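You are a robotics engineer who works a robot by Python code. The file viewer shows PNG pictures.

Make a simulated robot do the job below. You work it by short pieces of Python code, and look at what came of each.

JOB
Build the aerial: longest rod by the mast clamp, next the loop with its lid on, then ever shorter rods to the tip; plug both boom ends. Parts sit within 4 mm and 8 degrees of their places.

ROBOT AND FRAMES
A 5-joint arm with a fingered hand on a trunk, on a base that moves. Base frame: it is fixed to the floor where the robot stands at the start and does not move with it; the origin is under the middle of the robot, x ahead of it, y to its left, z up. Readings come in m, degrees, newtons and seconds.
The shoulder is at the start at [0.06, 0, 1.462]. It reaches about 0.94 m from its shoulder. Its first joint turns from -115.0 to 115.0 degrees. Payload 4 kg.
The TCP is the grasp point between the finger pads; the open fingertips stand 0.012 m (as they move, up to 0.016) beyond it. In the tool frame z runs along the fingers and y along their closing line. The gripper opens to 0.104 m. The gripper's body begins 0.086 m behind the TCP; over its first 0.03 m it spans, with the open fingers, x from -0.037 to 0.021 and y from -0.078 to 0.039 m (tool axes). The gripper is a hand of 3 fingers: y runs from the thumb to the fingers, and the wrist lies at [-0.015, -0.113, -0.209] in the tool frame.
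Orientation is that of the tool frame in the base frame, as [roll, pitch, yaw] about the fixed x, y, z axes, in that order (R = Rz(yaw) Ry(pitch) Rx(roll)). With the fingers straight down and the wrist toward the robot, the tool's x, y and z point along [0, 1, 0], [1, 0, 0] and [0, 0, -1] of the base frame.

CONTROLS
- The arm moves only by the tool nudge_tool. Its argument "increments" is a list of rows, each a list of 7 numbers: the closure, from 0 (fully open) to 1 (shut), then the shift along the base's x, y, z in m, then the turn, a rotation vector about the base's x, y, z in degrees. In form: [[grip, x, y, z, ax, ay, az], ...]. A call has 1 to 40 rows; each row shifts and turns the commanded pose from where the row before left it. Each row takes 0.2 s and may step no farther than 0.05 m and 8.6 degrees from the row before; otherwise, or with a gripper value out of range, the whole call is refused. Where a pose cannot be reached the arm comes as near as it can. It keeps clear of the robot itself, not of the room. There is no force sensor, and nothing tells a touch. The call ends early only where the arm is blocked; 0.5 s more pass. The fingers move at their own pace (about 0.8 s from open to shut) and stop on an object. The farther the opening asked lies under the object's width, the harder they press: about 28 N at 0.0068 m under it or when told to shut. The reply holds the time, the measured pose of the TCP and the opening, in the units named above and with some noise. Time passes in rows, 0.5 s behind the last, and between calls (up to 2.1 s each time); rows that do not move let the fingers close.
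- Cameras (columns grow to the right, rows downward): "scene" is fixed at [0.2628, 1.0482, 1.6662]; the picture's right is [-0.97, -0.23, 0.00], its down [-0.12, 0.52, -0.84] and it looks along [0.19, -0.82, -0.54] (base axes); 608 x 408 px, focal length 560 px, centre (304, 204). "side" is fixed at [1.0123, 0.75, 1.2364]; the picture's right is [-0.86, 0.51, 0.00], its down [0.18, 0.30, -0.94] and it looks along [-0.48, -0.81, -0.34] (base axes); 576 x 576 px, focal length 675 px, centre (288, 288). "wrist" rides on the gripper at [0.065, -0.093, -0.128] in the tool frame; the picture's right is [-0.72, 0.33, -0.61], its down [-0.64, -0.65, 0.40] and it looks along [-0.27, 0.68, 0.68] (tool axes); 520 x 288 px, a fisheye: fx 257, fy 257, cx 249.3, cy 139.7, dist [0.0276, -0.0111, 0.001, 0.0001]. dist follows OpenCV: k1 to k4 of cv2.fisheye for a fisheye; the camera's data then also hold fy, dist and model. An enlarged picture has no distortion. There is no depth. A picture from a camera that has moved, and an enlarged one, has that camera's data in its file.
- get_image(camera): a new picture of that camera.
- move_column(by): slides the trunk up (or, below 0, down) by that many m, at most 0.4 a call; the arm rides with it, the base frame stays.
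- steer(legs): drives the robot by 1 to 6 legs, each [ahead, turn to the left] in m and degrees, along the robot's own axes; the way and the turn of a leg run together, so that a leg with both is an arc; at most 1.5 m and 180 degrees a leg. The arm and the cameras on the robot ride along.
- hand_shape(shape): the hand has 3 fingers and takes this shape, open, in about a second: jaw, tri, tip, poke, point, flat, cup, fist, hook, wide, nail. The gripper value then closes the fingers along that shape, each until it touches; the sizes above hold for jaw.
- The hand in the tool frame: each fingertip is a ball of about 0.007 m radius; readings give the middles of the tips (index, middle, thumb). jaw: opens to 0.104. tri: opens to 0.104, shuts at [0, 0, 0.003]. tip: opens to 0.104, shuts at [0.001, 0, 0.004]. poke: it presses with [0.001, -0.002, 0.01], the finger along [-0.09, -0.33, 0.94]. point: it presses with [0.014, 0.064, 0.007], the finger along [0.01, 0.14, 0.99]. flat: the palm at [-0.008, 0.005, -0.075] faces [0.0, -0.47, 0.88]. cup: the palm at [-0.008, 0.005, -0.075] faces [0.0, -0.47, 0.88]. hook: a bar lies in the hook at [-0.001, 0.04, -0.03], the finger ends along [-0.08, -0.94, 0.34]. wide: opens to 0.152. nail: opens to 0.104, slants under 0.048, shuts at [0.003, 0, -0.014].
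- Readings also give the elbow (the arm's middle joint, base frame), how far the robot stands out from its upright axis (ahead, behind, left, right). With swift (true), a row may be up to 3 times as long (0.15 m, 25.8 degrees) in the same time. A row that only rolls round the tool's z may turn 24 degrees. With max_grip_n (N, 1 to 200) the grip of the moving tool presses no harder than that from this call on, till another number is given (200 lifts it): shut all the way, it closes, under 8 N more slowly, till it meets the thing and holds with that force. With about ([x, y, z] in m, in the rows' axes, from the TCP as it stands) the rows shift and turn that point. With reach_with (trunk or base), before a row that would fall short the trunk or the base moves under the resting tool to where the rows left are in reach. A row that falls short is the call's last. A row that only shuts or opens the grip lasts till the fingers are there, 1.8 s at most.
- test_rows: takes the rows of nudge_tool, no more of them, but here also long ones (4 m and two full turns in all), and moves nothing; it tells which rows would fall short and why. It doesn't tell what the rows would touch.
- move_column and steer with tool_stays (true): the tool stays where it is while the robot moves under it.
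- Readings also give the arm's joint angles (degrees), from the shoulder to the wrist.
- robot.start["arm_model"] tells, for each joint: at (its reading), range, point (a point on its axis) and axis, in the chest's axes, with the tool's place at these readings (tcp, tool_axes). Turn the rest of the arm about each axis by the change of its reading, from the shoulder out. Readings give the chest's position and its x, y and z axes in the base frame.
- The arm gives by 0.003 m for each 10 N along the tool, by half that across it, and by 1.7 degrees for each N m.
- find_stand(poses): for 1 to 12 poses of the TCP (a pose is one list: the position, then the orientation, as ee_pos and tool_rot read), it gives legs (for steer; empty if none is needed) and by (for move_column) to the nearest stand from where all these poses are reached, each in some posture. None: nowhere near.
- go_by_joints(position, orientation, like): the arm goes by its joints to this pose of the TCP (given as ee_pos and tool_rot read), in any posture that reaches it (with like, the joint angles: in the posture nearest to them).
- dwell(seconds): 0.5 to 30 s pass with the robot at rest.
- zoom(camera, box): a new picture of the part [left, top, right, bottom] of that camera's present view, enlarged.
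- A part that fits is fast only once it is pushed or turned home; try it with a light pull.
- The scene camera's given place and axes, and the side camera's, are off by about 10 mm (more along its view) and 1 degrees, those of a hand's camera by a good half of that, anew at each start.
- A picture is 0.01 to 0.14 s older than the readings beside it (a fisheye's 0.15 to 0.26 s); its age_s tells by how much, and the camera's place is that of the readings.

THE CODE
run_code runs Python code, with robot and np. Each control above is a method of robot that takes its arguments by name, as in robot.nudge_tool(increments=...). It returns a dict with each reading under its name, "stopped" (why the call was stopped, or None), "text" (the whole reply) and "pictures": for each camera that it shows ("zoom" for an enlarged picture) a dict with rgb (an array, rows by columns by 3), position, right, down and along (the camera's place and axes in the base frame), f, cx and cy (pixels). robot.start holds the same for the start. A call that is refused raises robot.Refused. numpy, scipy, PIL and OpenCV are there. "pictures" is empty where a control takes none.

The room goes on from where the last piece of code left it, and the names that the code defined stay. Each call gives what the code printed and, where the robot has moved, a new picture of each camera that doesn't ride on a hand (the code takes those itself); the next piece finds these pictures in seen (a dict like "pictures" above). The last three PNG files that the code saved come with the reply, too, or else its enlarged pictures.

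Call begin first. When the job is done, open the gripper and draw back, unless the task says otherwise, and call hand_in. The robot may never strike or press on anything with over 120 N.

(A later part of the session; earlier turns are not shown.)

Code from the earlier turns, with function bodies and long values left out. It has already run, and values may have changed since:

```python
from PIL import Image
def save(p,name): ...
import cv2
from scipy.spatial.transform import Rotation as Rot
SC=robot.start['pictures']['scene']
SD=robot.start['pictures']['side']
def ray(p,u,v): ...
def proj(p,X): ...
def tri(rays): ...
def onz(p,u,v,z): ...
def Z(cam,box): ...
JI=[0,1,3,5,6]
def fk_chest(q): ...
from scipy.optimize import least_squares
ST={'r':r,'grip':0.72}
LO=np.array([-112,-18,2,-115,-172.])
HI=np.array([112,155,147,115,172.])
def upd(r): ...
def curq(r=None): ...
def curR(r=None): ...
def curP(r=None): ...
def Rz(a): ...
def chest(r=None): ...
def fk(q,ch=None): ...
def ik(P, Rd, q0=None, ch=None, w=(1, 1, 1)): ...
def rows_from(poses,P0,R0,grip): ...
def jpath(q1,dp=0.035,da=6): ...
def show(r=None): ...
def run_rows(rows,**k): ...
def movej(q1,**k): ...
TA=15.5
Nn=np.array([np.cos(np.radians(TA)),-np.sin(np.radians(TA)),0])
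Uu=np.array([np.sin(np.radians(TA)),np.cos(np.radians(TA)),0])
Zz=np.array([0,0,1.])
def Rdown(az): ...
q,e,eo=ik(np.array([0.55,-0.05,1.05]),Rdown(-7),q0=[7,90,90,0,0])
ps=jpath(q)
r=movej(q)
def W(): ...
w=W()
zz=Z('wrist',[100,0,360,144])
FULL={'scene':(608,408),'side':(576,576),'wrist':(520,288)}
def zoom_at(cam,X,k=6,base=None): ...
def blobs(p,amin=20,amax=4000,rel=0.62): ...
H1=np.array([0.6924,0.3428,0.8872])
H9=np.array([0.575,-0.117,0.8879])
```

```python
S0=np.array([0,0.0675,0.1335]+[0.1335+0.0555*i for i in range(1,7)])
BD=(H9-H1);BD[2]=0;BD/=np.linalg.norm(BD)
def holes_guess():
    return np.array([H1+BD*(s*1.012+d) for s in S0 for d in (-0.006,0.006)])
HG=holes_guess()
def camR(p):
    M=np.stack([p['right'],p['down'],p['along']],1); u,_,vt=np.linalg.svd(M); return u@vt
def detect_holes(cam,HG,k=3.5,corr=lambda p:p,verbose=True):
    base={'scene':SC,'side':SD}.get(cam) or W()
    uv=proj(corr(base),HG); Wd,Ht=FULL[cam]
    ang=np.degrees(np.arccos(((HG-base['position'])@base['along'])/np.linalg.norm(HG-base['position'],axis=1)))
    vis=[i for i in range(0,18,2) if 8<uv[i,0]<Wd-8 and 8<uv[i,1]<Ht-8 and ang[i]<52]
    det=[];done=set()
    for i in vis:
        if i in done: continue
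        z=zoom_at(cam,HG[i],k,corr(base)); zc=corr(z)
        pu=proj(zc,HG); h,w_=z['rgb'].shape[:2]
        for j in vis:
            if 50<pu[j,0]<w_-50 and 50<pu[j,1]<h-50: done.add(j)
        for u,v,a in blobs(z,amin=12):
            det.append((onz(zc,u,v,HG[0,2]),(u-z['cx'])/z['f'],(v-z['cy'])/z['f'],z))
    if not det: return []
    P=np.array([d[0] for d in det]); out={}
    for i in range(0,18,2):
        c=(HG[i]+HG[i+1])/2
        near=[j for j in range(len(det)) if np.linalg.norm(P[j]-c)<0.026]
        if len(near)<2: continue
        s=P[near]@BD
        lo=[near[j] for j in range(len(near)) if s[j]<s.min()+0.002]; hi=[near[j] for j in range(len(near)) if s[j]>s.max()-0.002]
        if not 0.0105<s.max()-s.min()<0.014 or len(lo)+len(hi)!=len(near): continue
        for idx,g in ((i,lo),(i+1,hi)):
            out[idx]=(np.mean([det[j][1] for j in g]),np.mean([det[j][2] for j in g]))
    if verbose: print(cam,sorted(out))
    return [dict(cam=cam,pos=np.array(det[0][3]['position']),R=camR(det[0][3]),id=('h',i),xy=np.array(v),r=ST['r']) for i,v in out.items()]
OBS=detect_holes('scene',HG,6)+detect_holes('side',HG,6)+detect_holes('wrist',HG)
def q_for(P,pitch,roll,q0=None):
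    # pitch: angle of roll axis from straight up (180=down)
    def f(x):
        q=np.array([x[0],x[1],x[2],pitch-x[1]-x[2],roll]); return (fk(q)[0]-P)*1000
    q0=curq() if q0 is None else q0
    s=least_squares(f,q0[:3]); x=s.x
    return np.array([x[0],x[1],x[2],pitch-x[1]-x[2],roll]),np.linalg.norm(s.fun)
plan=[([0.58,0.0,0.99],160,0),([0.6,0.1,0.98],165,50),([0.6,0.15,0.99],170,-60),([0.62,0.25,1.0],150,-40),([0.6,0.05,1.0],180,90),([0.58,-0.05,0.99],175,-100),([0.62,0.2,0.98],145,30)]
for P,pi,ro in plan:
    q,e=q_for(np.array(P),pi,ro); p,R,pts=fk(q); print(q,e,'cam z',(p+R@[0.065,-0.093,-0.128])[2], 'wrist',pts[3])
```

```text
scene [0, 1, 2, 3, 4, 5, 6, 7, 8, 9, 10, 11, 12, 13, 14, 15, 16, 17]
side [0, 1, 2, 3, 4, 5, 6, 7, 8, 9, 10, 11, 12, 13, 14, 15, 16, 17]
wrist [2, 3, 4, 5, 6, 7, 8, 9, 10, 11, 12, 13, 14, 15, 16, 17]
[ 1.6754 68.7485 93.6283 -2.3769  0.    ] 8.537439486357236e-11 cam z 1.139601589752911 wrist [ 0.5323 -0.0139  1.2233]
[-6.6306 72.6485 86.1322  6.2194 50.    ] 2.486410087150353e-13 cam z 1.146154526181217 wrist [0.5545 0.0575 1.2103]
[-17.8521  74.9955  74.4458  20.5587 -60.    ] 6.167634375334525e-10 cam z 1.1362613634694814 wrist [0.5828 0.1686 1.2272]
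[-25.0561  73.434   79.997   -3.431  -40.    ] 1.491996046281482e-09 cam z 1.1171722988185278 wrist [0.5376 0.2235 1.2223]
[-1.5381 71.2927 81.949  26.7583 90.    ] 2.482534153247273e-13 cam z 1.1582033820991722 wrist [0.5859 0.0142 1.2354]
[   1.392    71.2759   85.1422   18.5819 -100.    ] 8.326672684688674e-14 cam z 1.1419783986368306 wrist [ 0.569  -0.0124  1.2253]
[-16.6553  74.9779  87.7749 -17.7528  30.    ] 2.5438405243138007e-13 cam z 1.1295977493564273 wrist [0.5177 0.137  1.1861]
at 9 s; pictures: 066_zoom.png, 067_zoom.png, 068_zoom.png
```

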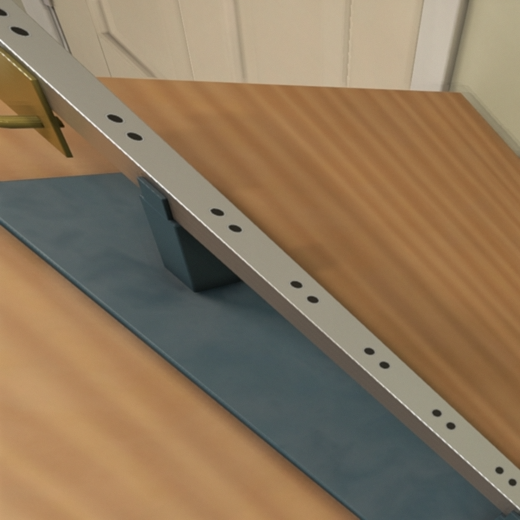

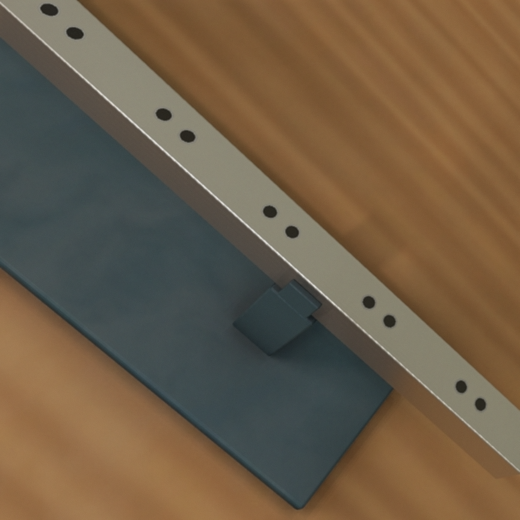

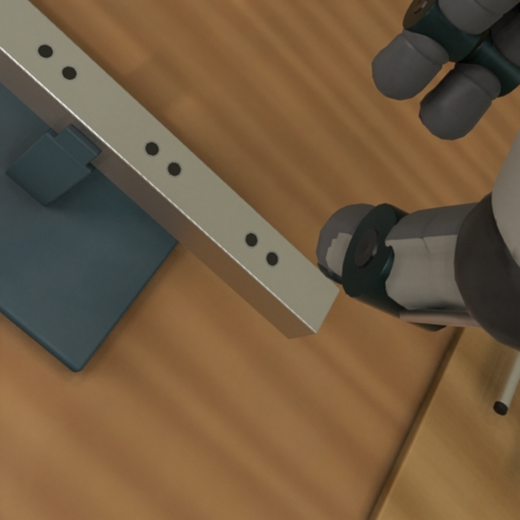

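```python
LOG=[]
for P,pi,ro in plan:
    q,e=q_for(np.array(P),pi,ro)
    ps=jpath(q); assert min(p[2] for p,_ in ps)>0.96
    r=movej(q); r=upd(robot.dwell(seconds=0.5)); show(); print('   want',P,q.round(1),'fk',fk(curq())[0])
    LOG.append(r)
    OBS+=detect_holes('wrist',HG)
save(W(),'a.png')
```

```text
t 11.7 stop None P [0.5805, -0.002, 0.9914] rot [-162.7, -0.1, 88.2] gap 0.0295 q [ 1.8 68.7 93.6 -1.9 -0.1] base [-0.0022, -0.0006, 0.1] cz 1.4617
   want [0.58, 0.0, 0.99] [ 1.7 68.7 93.6 -2.4  0. ] fk [ 0.5789 -0.0009  0.9901]
wrist [4, 5, 6, 7, 8, 9, 10, 11, 12, 13]
t 14.3 stop None P [0.6009, 0.1001, 0.9806] rot [-152.8, -11.4, 47.6] gap 0.0295 q [-6.6 72.7 85.9  6.3 50. ] base [-0.0022, -0.0006, 0.1] cz 1.4617
   want [0.6, 0.1, 0.98] [-6.6 72.6 86.2  6.2 50. ] fk [0.6016 0.1002 0.9803]
wrist [0, 1, 2, 3, 4, 5, 6, 7, 8, 9]
t 20.1 stop None P [0.5983, 0.1488, 0.99] rot [-148.4, 9.2, 167.2] gap 0.0295 q [-17.8  74.7  75.6  19.1 -59.9] base [-0.0022, -0.0006, 0.1] cz 1.4617
   want [0.6, 0.15, 0.99] [-17.8  75.   74.5  20.5 -60. ] fk [0.5982 0.1493 0.9887]
wrist [10, 11, 12, 13]
t 21.9 stop None P [0.6213, 0.2513, 1.0012] rot [-166.6, 18.4, 151.0] gap 0.0295 q [-25.1  73.4  79.5  -2.5 -39.8] base [-0.0022, -0.0006, 0.1] cz 1.4617
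   want [0.62, 0.25, 1.0] [-25.   73.4  80.1  -3.5 -40. ] fk [0.6209 0.2513 1.0014]
wrist [0, 1, 2, 3, 4, 5, 6, 7]
t 28.2 stop None P [0.6007, 0.0487, 1.0012] rot [-143.0, 0.2, 1.6] gap 0.0295 q [-1.4 71.3 81.7 27.1 89.6] base [-0.0022, -0.0006, 0.1] cz 1.4617
   want [0.6, 0.05, 1.0] [-1.5 71.3 82.  26.7 90. ] fk [0.6007 0.0492 1.0007]
wrist [8, 9, 10, 11, 12, 13, 14, 15, 16, 17]
t 35.4 stop None P [0.5804, -0.0503, 0.9893] rot [-142.1, 5.0, -171.5] gap 0.0295 q [   1.5   71.4   85.    18.6 -100. ] base [-0.0022, -0.0006, 0.1] cz 1.4617
   want [0.58, -0.05, 0.99] [   1.4   71.3   85.1   18.6 -100. ] fk [ 0.5803 -0.0507  0.9893]
wrist []
t 40.3 stop None P [0.6187, 0.1997, 0.9795] rot [-174.4, -16.7, 81.5] gap 0.0295 q [-16.7  74.8  88.3 -18.1  29.9] base [-0.0022, -0.0006, 0.1] cz 1.4629
   want [0.62, 0.2, 0.98] [-16.6  75.   87.8 -17.8  30. ] fk [0.6168 0.2017 0.9814]
wrist [0, 1, 2, 3, 4, 5, 10, 11, 12, 13]
at 40 s; pictures: scene, side, a.png
```

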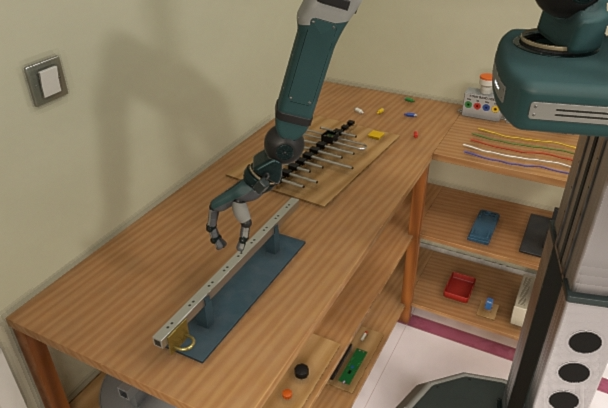

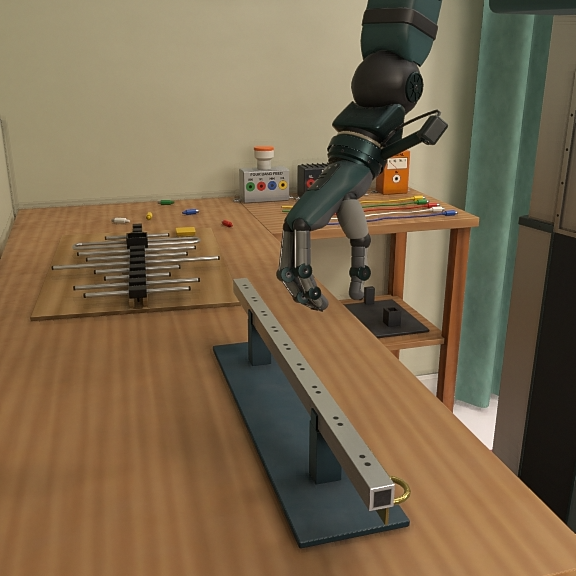

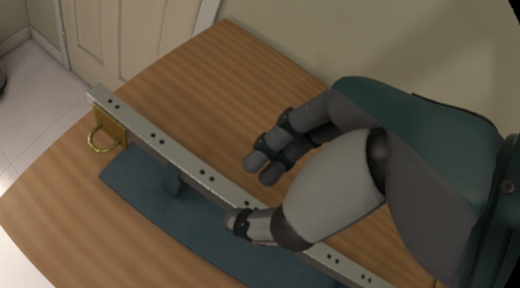

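```python
def apply(pos,R,c): # c: rotvec(deg, cam frame), trans (mm, cam frame)
    return pos+R@(c[3:]/1000), R@Rot.from_rotvec(c[:3],degrees=True).as_matrix()
def boom_holes(b,s):
    d=np.array([-np.sin(np.radians(b[3])),-np.cos(np.radians(b[3])),0])
    ss=np.r_[0,s[:8]]
    return np.array([b[:3]/1000+d*(x+e*s[8]/2)/1000 for x in ss for e in (-1,1)])
def BA(OBS,LM0={},sp=0.8,sr=0.15,verbose=True):
    views=[];vid=[]
    for o in OBS:
        if o['cam']=='wrist':
            k=tuple(o['pos'].round(4))
            if k not in views: views.append(k)
            vid.append(views.index(k))
        else: vid.append(-1)
    names=list(LM0)
    x0=np.r_[np.zeros(18),H1*1000,14.3,S0[1:]*1000,12,np.zeros(6*len(views)),np.array([LM0[n] for n in names]).ravel()*1000]
    nv=6*len(views)
    def un(x):
        return dict(wrist=x[:6],scene=x[6:12],side=x[12:18]),x[18:22],x[22:31],x[31:31+nv].reshape(-1,6),dict(zip(names,x[31+nv:].reshape(-1,3)/1000))
    def f(x,parts=False):
        C,b,s,V,L=un(x); Hh=boom_holes(b,s); res=[]; cache={}
        for o,v in zip(OBS,vid):
            key=(o['cam'],v)
            if key not in cache:
                pos,R=o['pos'],o['R']
                if v>=0:
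                    tcp=curP(o['r']); dR=Rot.from_rotvec(V[v,:3],degrees=True).as_matrix()
                    pos=tcp+dR@(pos-tcp)+V[v,3:]/1000; R=dR@R
                cache[key]=apply(pos,R,C[o['cam']])
            pos,R=cache[key]
            X=Hh[o['id'][1]] if o['id'][0]=='h' else (o['X'] if o['id'][0]=='k' else L[o['id']])
            c=R.T@(X-pos); res.append((c[:2]/c[2]-o['xy'])*c[2]*1000/o.get('sig',0.2))
        pri=np.r_[C['wrist']/[.6,.6,.6,5,5,6],C['scene']/[1,1,1,10,10,20],C['side']/[1,1,1,10,10,20],(V/[sr,sr,sr,sp,sp,sp]).ravel()]
        if parts: return np.array(res)
        return np.r_[np.ravel(res),pri]
    s=least_squares(f,x0,loss='soft_l1',f_scale=3); C,b,ss,V,L=un(s.x); res=f(s.x,True)
    if verbose:
        for k in C: print(k,C[k],'rms',np.sqrt((res[[o['cam']==k for o in OBS]]**2).mean()))
        print('boom',b,ss); print(V)
    return C,b,ss,V,L,res
C,bb,ss,V,L,res=BA(OBS)
```

```text
wrist [-0.2645  0.1319  0.7252 -4.123  -1.3237  3.2493] rms 0.13293103518679697
scene [-0.5508 -0.3002  0.3754 -2.4402  0.9465  9.3872] rms 0.09386930293390719
side [ 0.2353 -0.017  -0.0552  6.1985  6.2795  6.5821] rms 0.07440936999967035
boom [694.2174 355.7094 890.7401  14.4298] [ 66.9872 131.9567 186.932  241.9407 296.9656 351.997  407.0327 462.04    11.9725]
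[[-0.0917 -0.0176 -0.0071  0.2801 -0.5413  0.0087]
 [-0.0257 -0.0028 -0.0316  0.1725  0.0266 -0.0598]
 [ 0.055  -0.0255  0.0079  0.1336  0.2813  0.4836]
 [ 0.0292  0.0317 -0.0122 -0.4539  0.1882 -0.3466]
 [-0.0379 -0.0098  0.0323 -0.2415 -0.2917  1.2192]
 [-0.001   0.0045 -0.0685  0.0251  0.1992 -0.2748]
 [ 0.0189  0.0099 -0.0129  0.0919  0.108  -0.8972]]
at 40 s; pictures: none, as the robot has not moved
```

```python
def corr(p,cam=None):
    cam=cam or ('scene' if np.allclose(p['position'],SC['position']) else 'side' if np.allclose(p['position'],SD['position']) else 'wrist')
    if p.get('corr'): return p
    pos,R=apply(np.array(p['position']),camR(p),C[cam]); q=dict(p); q.update(position=pos,right=R[:,0],down=R[:,1],along=R[:,2],corr=True); return q
HG=boom_holes(bb,ss)
q,e=q_for(np.array([0.56,-0.1,1.03]),150,0); movej(q); show()
r=upd(robot.move_column(by=-0.22,tool_stays=True)); show()
q,e=q_for(np.array([0.62,-0.42,0.94]),160,0); print(q,e); ps=jpath(q); print(min(p[2] for p,_ in ps)); 
```

```text
t 42.7 stop None P [0.5636, -0.1021, 1.029] rot [-173.2, -0.2, 76.5] gap 0.0295 q [ 13.1  61.8 106.3 -18.3   0.4] base [-0.0022, -0.0006, 0.1] cz 1.4621
t 46.4 stop None P [0.5637, -0.1023, 1.0299] rot [-173.1, -0.1, 76.5] gap 0.0295 q [ 13.2  28.8 117.    4.2   0.3] base [-0.0022, -0.0006, 0.1] cz 1.2433
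[38.2465 69.2283 52.6383 38.1334  0.    ] 7.108895957933346e-13
0.9399999999999994
at 46 s; pictures: scene, side
```

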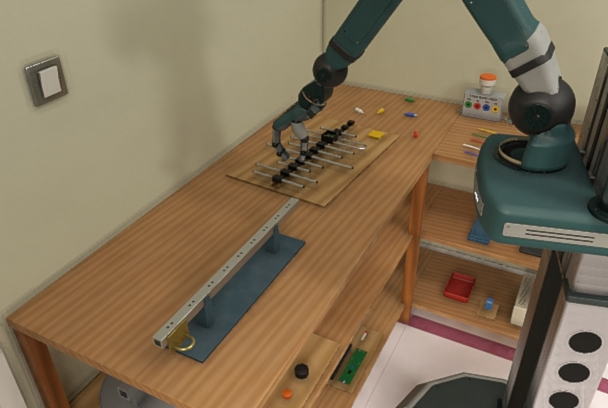

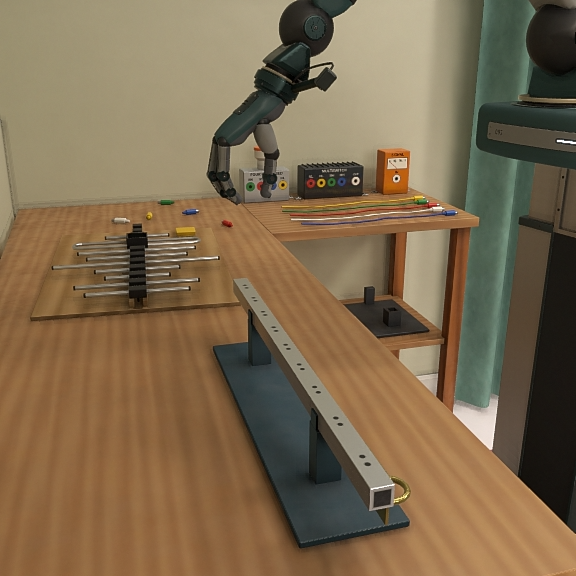

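```python
q,e=q_for(np.array([0.60,-0.56,0.96]),160,0); print(q,e); ps=jpath(q); print(min(p[2] for p,_ in ps)); movej(q); upd(robot.dwell(seconds=0.5)); show()
w=W(); save(w,'a.png')
z1=zoom_at('wrist',np.array([0.655,-0.40,0.82]),3,corr(w)); save(z1,'b.png')
z2=zoom_at('wrist',np.array([0.62,-0.5,0.82]),3,corr(w)); save(z2,'c.png')
```

```text
[47.3523 87.6333 12.3119 60.0548  0.    ] 33.2497005705062
0.9622769316414149
t 51.0 stop None P [0.5753, -0.5363, 0.9615] rot [-163.2, 0.0, 42.8] gap 0.0295 q [47.3 83.8 18.5 57.6 -0.1] base [-0.0022, -0.0006, 0.1] cz 1.2334
at 51 s; pictures: scene, side, a.png, b.png, c.png
```

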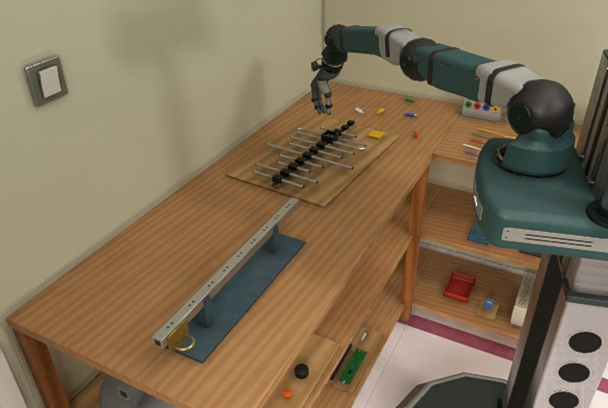

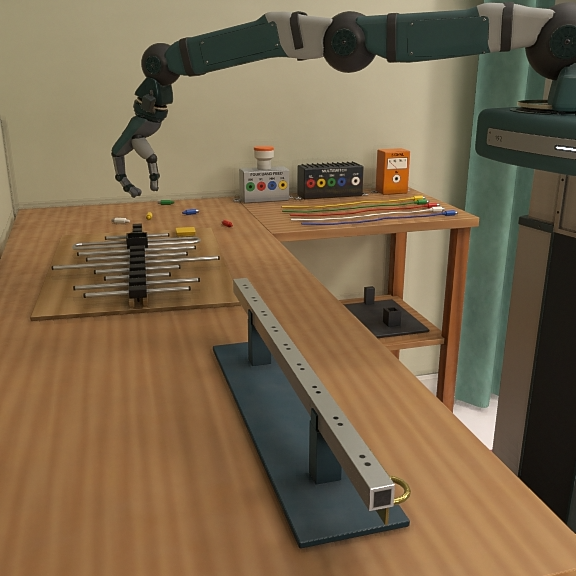

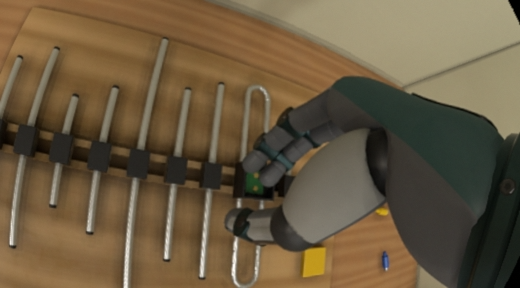

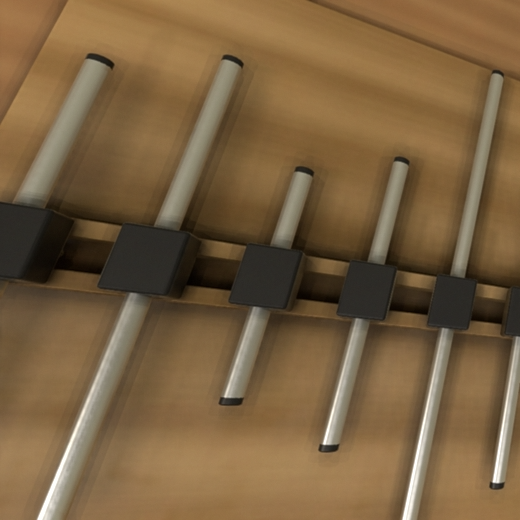

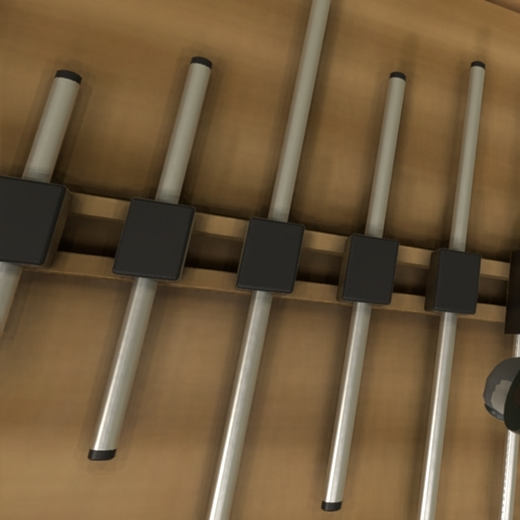

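```python
from PIL import ImageDraw
def ortho(pics,O,ex,ey,xr,yr,res=0.0003,grid=0.01,name=None,gain=1.0):
    # picture of the plane O + x ex + y ey; x to the right, y up
    xs=np.arange(xr[0],xr[1],res); ys=np.arange(yr[1],yr[0],-res)
    X=O+xs[None,:,None]*ex+ys[:,None,None]*ey; out=np.zeros((len(ys),len(xs),3),np.uint8)
    for p in pics:
        p=corr(p); uv=proj(p,X.reshape(-1,3)).reshape(len(ys),len(xs),2).astype(np.float32)
        h,w_=p['rgb'].shape[:2]; ok=(uv[...,0]>0)&(uv[...,0]<w_-1)&(uv[...,1]>0)&(uv[...,1]<h-1)
        im=cv2.remap(p['rgb'],uv[...,0],uv[...,1],cv2.INTER_CUBIC); out[ok]=im[ok]
    if gain!=1: out=(255*(out/255.)**(1/gain)).astype(np.uint8)
    im=Image.fromarray(out); d=ImageDraw.Draw(im)
    if grid:
        for x in np.arange(np.ceil(xr[0]/grid)*grid,xr[1],grid):
            px=(x-xr[0])/res; d.line([px,0,px,7],fill=(255,255,0)); d.text((px+2,8),'%d'%round(x*1000),fill=(255,255,0))
            for y in np.arange(np.ceil(yr[0]/grid)*grid,yr[1],grid):
                py=(yr[1]-y)/res; d.line([px-1,py,px+1,py],fill=(0,255,255)); d.line([px,py-1,px,py+1],fill=(0,255,255))
        for y in np.arange(np.ceil(yr[0]/grid)*grid,yr[1],grid):
            py=(yr[1]-y)/res; d.line([0,py,7,py],fill=(255,255,0)); d.text((9,py-5),'%d'%round(y*1000),fill=(255,255,0))
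    if name: im.save(name)
    return im
# rod tips from fixed cams (earlier picks), with corrected cameras
a=Z('scene',[220,90,430,220]); b=Z('side',[20,160,260,330])
tips_px={1:((97,251),(155,409),(241,296),(407,392)),2:((106,229),(130,391),(281,282),(430,371)),3:((167,225),(204,368),(260,252),(360,358)),4:((173,204),(179,353),(297,240),(383,341)),5:((134,173),(78,343),(383,242),(477,319)),6:((199,170),(160,323),(352,211),(401,309)),7:((205,151),(139,310),(387,200),(420,294)),9:((291,125),(205,271),(393,150),(357,264))}
TIP={}
for k,(p1,p2,p3,p4) in tips_px.items():
    A,ea=tri([ray(corr(a),*p1),ray(corr(b),*p2)]);B,eb=tri([ray(corr(a),*p3),ray(corr(b),*p4)])
    TIP[('t',k,0)]=A;TIP[('t',k,1)]=B
    print(k,(A+B)/2,'len',round(np.linalg.norm(A-B),4),'ang',np.degrees(np.arctan2(*(A-B)[[1,0]])).round(1),np.round(ea[0],4),np.round(eb[0],4))
RA=19.0
def frame(a): return np.array([np.cos(np.radians(a)),-np.sin(np.radians(a)),0]),np.array([np.sin(np.radians(a)),np.cos(np.radians(a)),0])
RN,RU=frame(RA)
O=(TIP[('t',5,0)]+TIP[('t',5,1)])/2
ortho([w,z1,z2],O+[0,0,0.009],-RU,RN,(-0.2,0.12),(-0.05,0.05),res=0.00025,name='a.png',gain=1.4)
ortho([w,z1,z2],O,-RU,RN,(-0.2,0.25),(-0.18,0.18),res=0.0005,grid=0.02,name='b.png')
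```

```text
1 [ 0.6706 -0.3215  0.8263] len 0.1768 ang -19.0 0.0006 0.0001
2 [ 0.6567 -0.363   0.826 ] len 0.2177 ang -19.2 0.0008 0.0
3 [ 0.6432 -0.4019  0.8261] len 0.1167 ang -19.0 0.001 0.0003
4 [ 0.6301 -0.4422  0.8256] len 0.1574 ang -19.1 0.0007 0.0
5 [ 0.617  -0.4799  0.8263] len 0.3166 ang -18.5 0.0011 0.0001
6 [ 0.6033 -0.5207  0.8263] len 0.197 ang -18.5 0.0006 0.0004
7 [ 0.5896 -0.5623  0.8257] len 0.2369 ang -18.6 0.0002 0.0001
9 [ 0.554  -0.6672  0.8263] len 0.1369 ang -18.7 0.0007 0.0006
at 51 s; pictures: a.png, b.png
```

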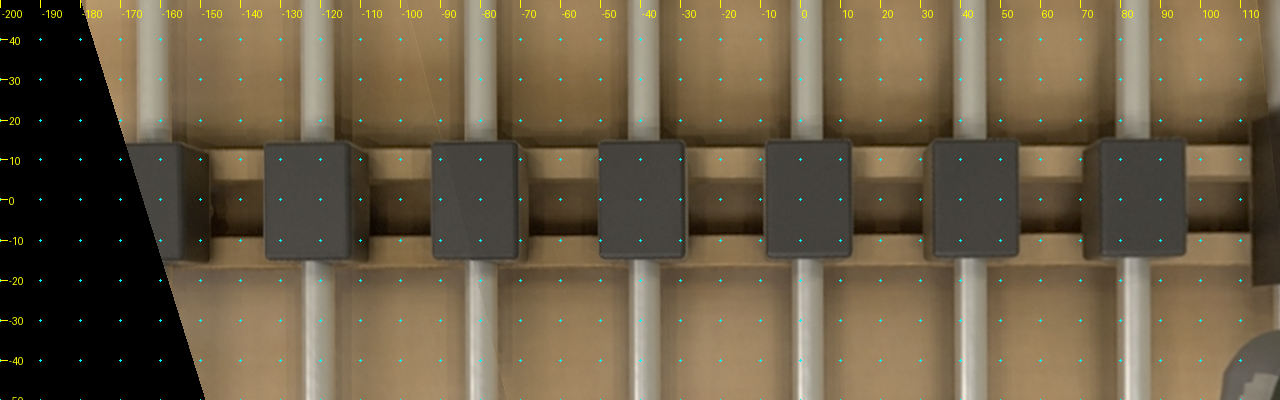

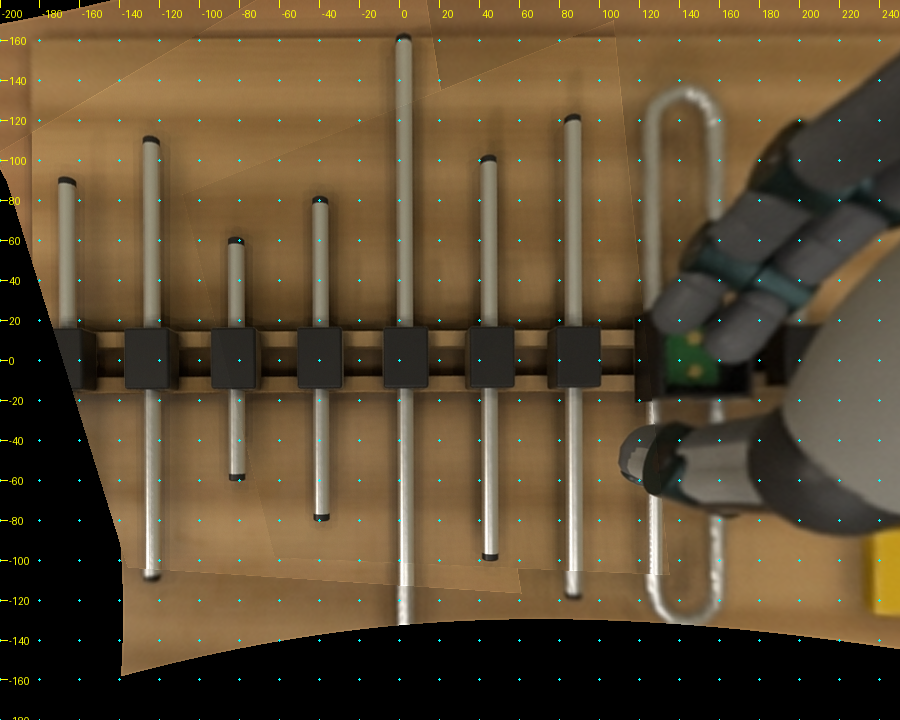

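```python
RA=18.8; RN,RU=frame(RA)
O1=(TIP[('t',1,0)]+TIP[('t',1,1)])/2
zs=zoom_at('side',O1,6,corr(SD))
ortho([zs],O1+RU*0.011,-RN,Zz,(-0.05,0.05),(-0.04,0.03),res=0.00015,grid=0.005,name='a.png',gain=1.5)
def goto(P,pitch,roll,zmin=None):
    q,e=q_for(np.array(P),pitch,roll); assert e<1 and (q>LO).all() and (q<HI).all(),(q,e)
    ps=jpath(q)
    if zmin: assert min(p[2] for p,_ in ps)>zmin
    movej(q); upd(robot.dwell(seconds=0.5)); show()
goto([0.42,-0.72,0.95],140,0,0.92)
w2=W(); save(w2,'b.png')
z3=zoom_at('wrist',np.array([0.555,-0.67,0.82]),3.5,corr(w2)); save(z3,'c.png')
```

```text
t 53.4 stop None P [0.4187, -0.7224, 0.9505] rot [177.2, 0.2, 25.7] gap 0.0295 q [64.6 78.5 33.7 27.9 -0.3] base [-0.0022, -0.0006, 0.1] cz 1.224
at 53 s; pictures: scene, side, a.png, b.png, c.png
```

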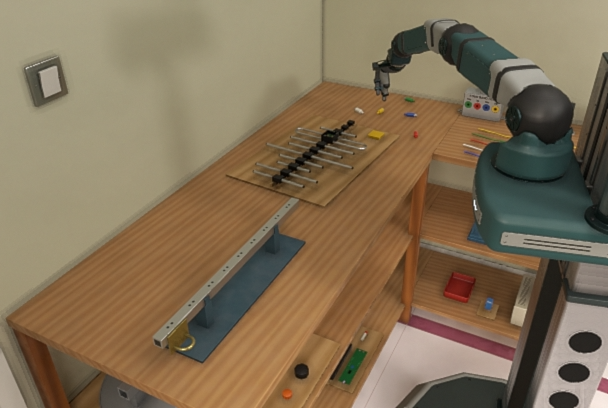

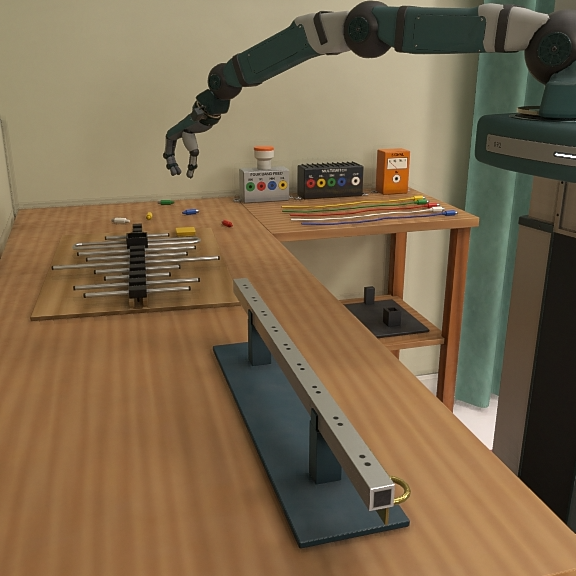

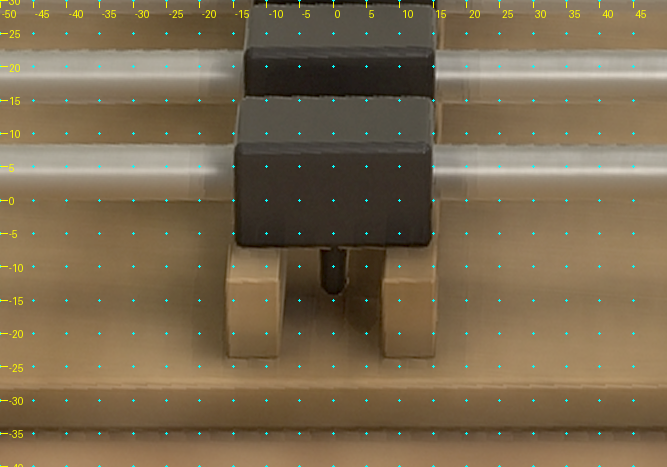

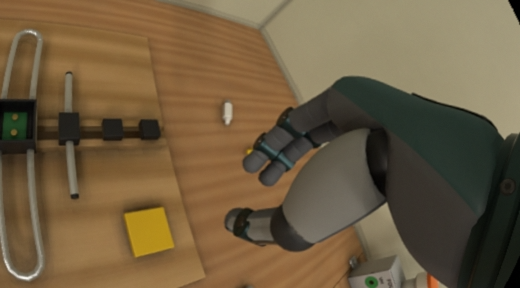

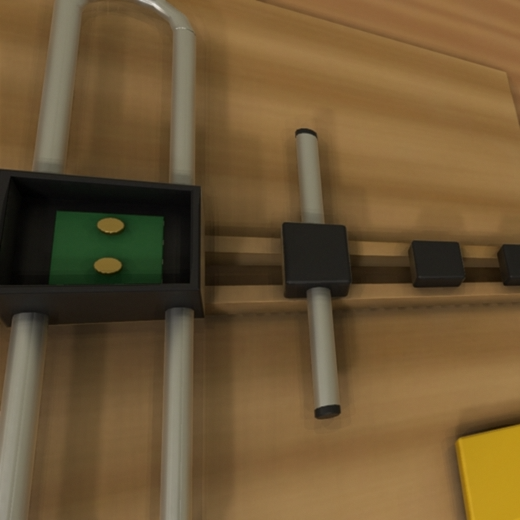

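```python
z4=zoom_at('wrist',np.array([0.53,-0.73,0.82]),6,corr(w2)); z5=zoom_at('wrist',np.array([0.425,-0.695,0.81]),5,corr(w2)); z6=zoom_at('wrist',np.array([0.57,-0.617,0.83]),4,corr(w2))
ortho([w2,z3,z4,z5,z6],O+[0,0,0.008],-RU,RN,(0.1,0.33),(-0.15,0.05),res=0.00025,name='a.png',gain=1.4)
save(z4,'b.png')
zz=zoom_at('scene',np.array([0.50,-0.69,0.82]),8,corr(SC)); im=Image.fromarray((255*(zz['rgb']/255.)**0.6).astype(np.uint8)).resize((1216,816),Image.BICUBIC); im.save('c.png')
```

```text
at 53 s; pictures: a.png, b.png, c.png
```

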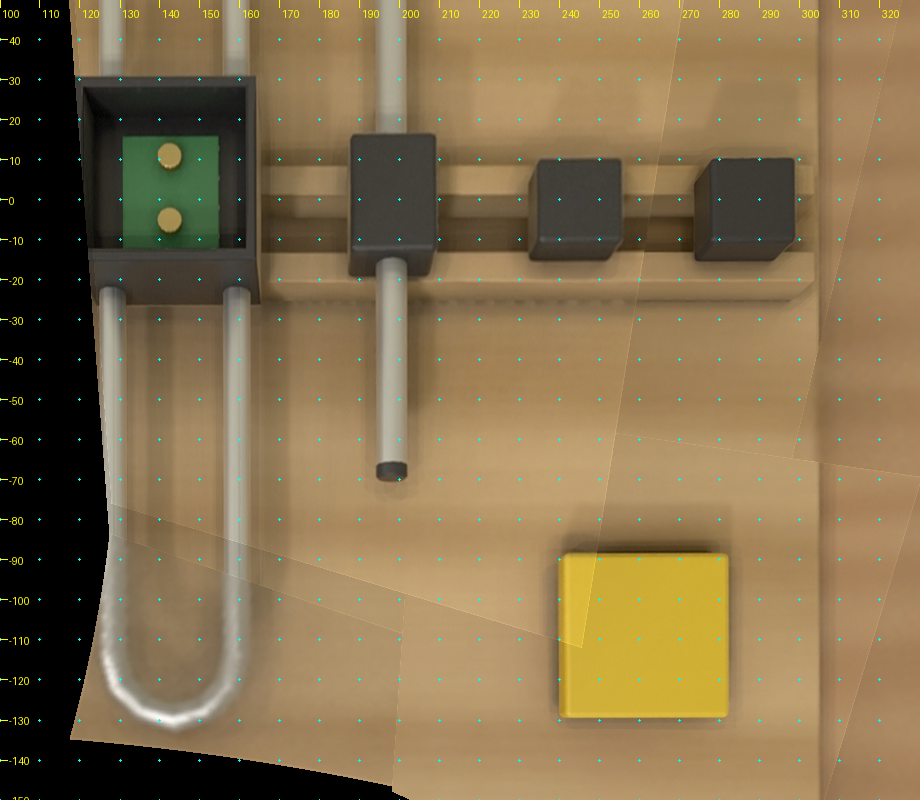

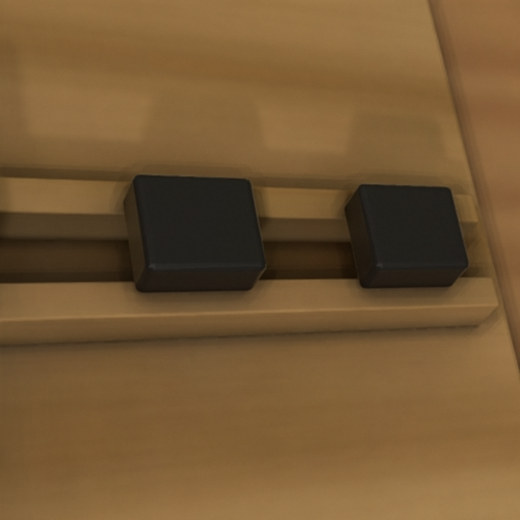

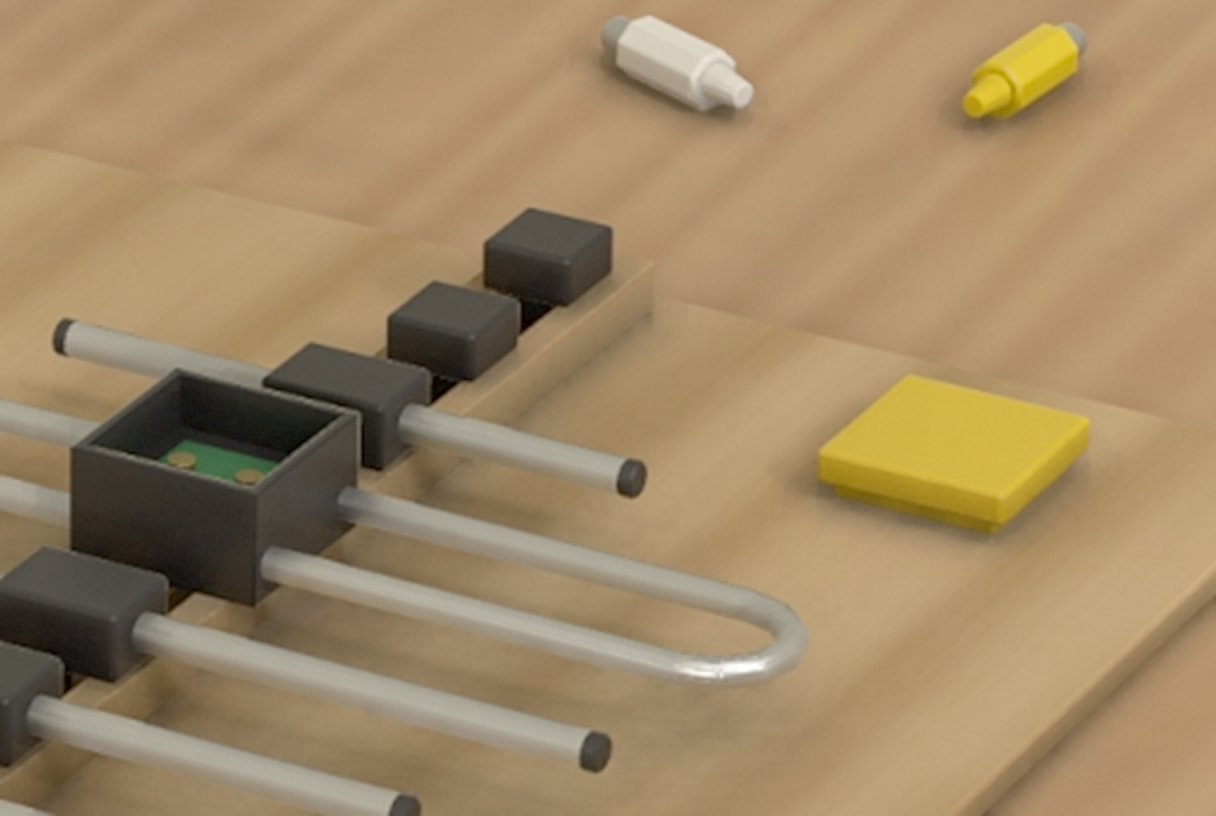

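```python
goto([0.50,-0.20,1.08],143,0,0.92)
def toolview(name=None,cam='side',xr=(-0.075,0.075),yr=(-0.02,0.11),res=0.0003):
    P,R=curP(),curR()
    z=zoom_at(cam,P-R[:,2]*0.04,5,corr({'side':SD,'scene':SC}[cam]))
    return ortho([z],P,-R[:,1],-R[:,2],xr,yr,res=res,name=name,gain=1.4)
ims=[]
for sh in ['jaw','tip','tri','nail']:
    upd(robot.hand_shape(shape=sh)); r=upd(robot.nudge_tool(increments=[[0.74,0,0,0,0,0,0]])); r=upd(robot.dwell(seconds=0.5)); print(sh,r['finger_gap'],r['fingertips'])
    ims.append(toolview()); 
    if sh in('tip','tri'): save(zoom_at('wrist',curP(),3),sh+'.png')
w_,h_=ims[0].size; M=Image.new('RGB',(2*w_,2*h_))
for i,im in enumerate(ims): M.paste(im,((i%2)*w_,(i//2)*h_))
M.save('a.png'); ST['grip']=0.74
```

```text
t 58.1 stop None P [0.4982, -0.2018, 1.078] rot [-180.0, -0.1, 63.4] gap 0.0295 q [ 26.5  15.4 127.8  -0.2   0.2] base [-0.0022, -0.0006, 0.1] cz 1.2303
jaw 0.0255 [[0.0069, 0.0196, 0.0041], [-0.0107, 0.0207, 0.0035], [0.0001, -0.0217, 0.0028]]
tip 0.0265 [[-0.0001, 0.0195, 0.0038], [-0.0084, -0.0038, -0.0467], [-0.0001, -0.0208, 0.0027]]
tri 0.0271 [[0.0087, 0.0203, 0.0041], [-0.0088, 0.0208, 0.0041], [-0.0002, -0.0212, 0.0027]]
nail 0.0269 [[0.001, 0.0199, -0.0144], [-0.0087, -0.0038, -0.0471], [0.0027, -0.021, -0.0145]]
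at 72 s; pictures: scene, side, tip.png, tri.png, a.png
```

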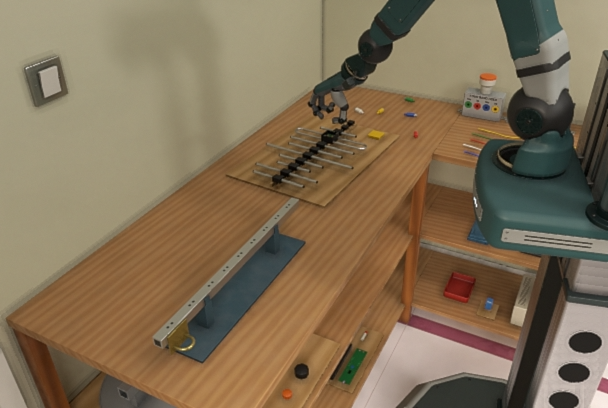

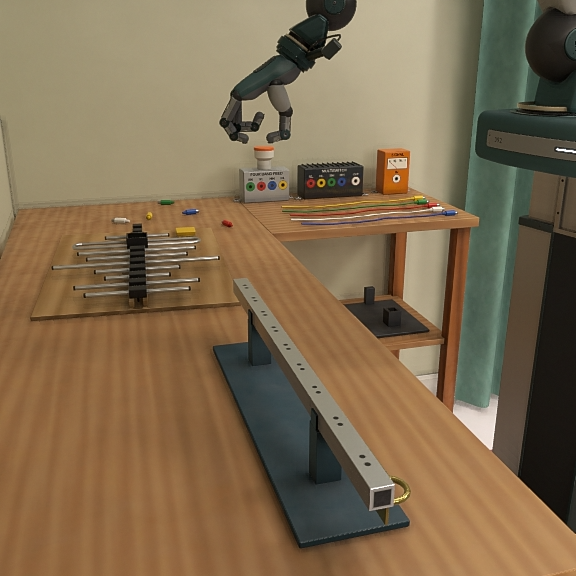

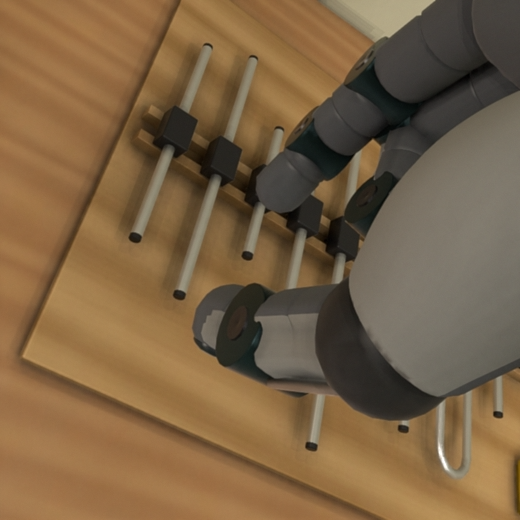

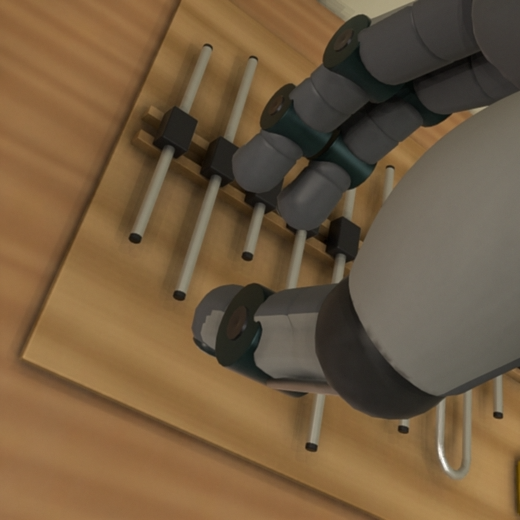

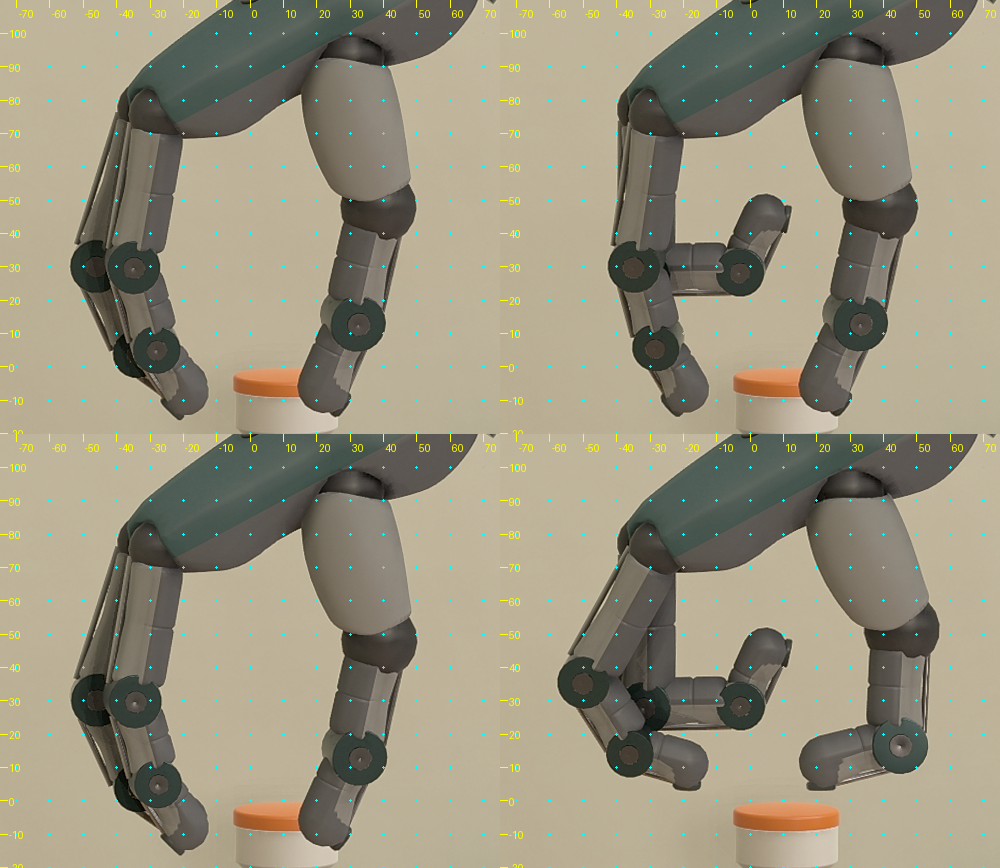

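```python
upd(robot.hand_shape(shape='tip')); r=upd(robot.nudge_tool(increments=[[0.76,0,0,0,0,0,0]])); ST['grip']=0.76
goto([0.20,0.55,1.10],125,0,1.0)
wa=W(); save(wa,'a.png')
goto([0.10,0.36,1.0],195,0,0.95)
wb=W(); save(wb,'b.png')
```

```text
t 82.0 stop None P [0.2021, 0.5494, 1.0991] rot [162.2, -0.1, 163.8] gap 0.0229 q [-74.   22.8 123.3 -21.    0.1] base [-0.0022, -0.0006, 0.1] cz 1.2387
t 85.5 stop None P [0.1, 0.3596, 1.0017] rot [-128.1, -0.1, 171.6] gap 0.0229 q [-81.2  35.3 110.8  48.8  -0.4] base [-0.0022, -0.0006, 0.1] cz 1.2387
at 85 s; pictures: scene, side, a.png, b.png
```

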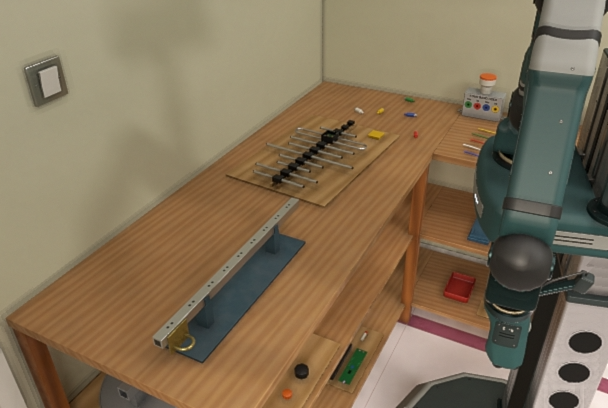

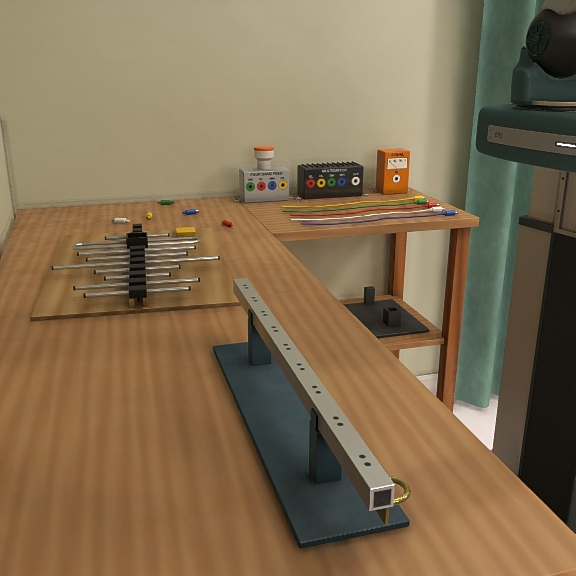

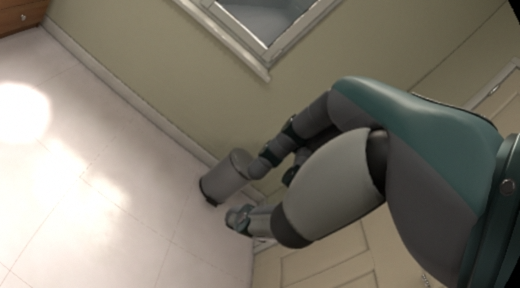

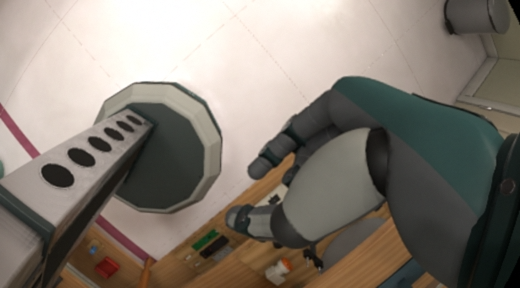

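```python
print(ST['r']['text'])
ortho([wb],np.array([0,0,0.12]),Nn,Uu,(-0.5,0.8),(-0.6,0.8),res=0.002,grid=0.1,name='a.png')
for nm,p,uv in [('bin',wa,(212,200)),('wall1',wa,(45,25)),('wall2',wa,(195,155)),('corner',wa,(255,255)),('leg',wb,(148,262))]:
    X=onz(corr(p),*uv,0); print(nm,X@Nn,X@Uu)
for uv in [(432,155),(260,408),(7,320),(560,186)]:
    X=onz(corr(SC),*uv,0.80); print(X@Nn,X@Uu)
for uv in [(287,241),(575,538),(480,218)]:
    X=onz(corr(SD),*uv,0.80); print(X@Nn,X@Uu)
X=onz(corr(SC),405,324,0); print('leg foot',X@Nn,X@Uu)
ortho([SD],np.array([0,0,0.80]),Nn,Uu,(-0.3,1.1),(-1.1,0.8),res=0.0025,grid=0.1,name='b.png')
ortho([SC],np.array([0,0,0.80]),Nn,Uu,(-0.3,1.1),(-1.1,0.8),res=0.0025,grid=0.1,name='c.png')
```

```text
clock: 85.5
ee_pos: [0.1, 0.3596, 1.0017]
tool_rot: [-128.1, -0.1, 171.6]
finger_gap: 0.0229
shape: tip
fingertips: [[0.0011, 0.02, 0.0042], [-0.0087, -0.0038, -0.0471], [-0.0002, -0.0198, 0.0039]]
joint angles: [-81.2, 35.3, 0.0, 110.8, 0.0, 48.8, -0.4]
elbow: [0.0946, 0.2232, 1.4945]
trunk travel left (down, up): [-0.752, 0.238]
robot x, y, heading: [-0.0022, -0.0006, 0.1]
stands out: [0.286, 0.286, 0.503, 0.326]
chest position: [0.0004, 0.0001, 1.2387]
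chest axes: [[1.0, 0.0, 0.0], [0.0, 1.0, -0.0002], [0.0, 0.0002, 1.0]]
bin 0.5451755121885038 1.717718052823513
wall1 -1.3390176378764178 2.004887306327714
wall2 0.29330748376688653 2.0073412880272694
corner 0.9887683087354471 1.498819460444377
leg 0.43985906906985467 -0.6102012559751482
0.39118840156189466 -0.5317542916182605
0.3650405986167852 0.547868949279427
0.9636608658935328 0.6171294431308139
-0.0004236346122183948 -0.5194804203972632
0.3767086126268943 -0.46314840776136945
0.379607984118277 0.5702724032828449
-0.16913733738358935 -0.5447969266287207
leg foot 0.4190693801335544 -0.5635077617449072
at 85 s; pictures: a.png, b.png, c.png
```

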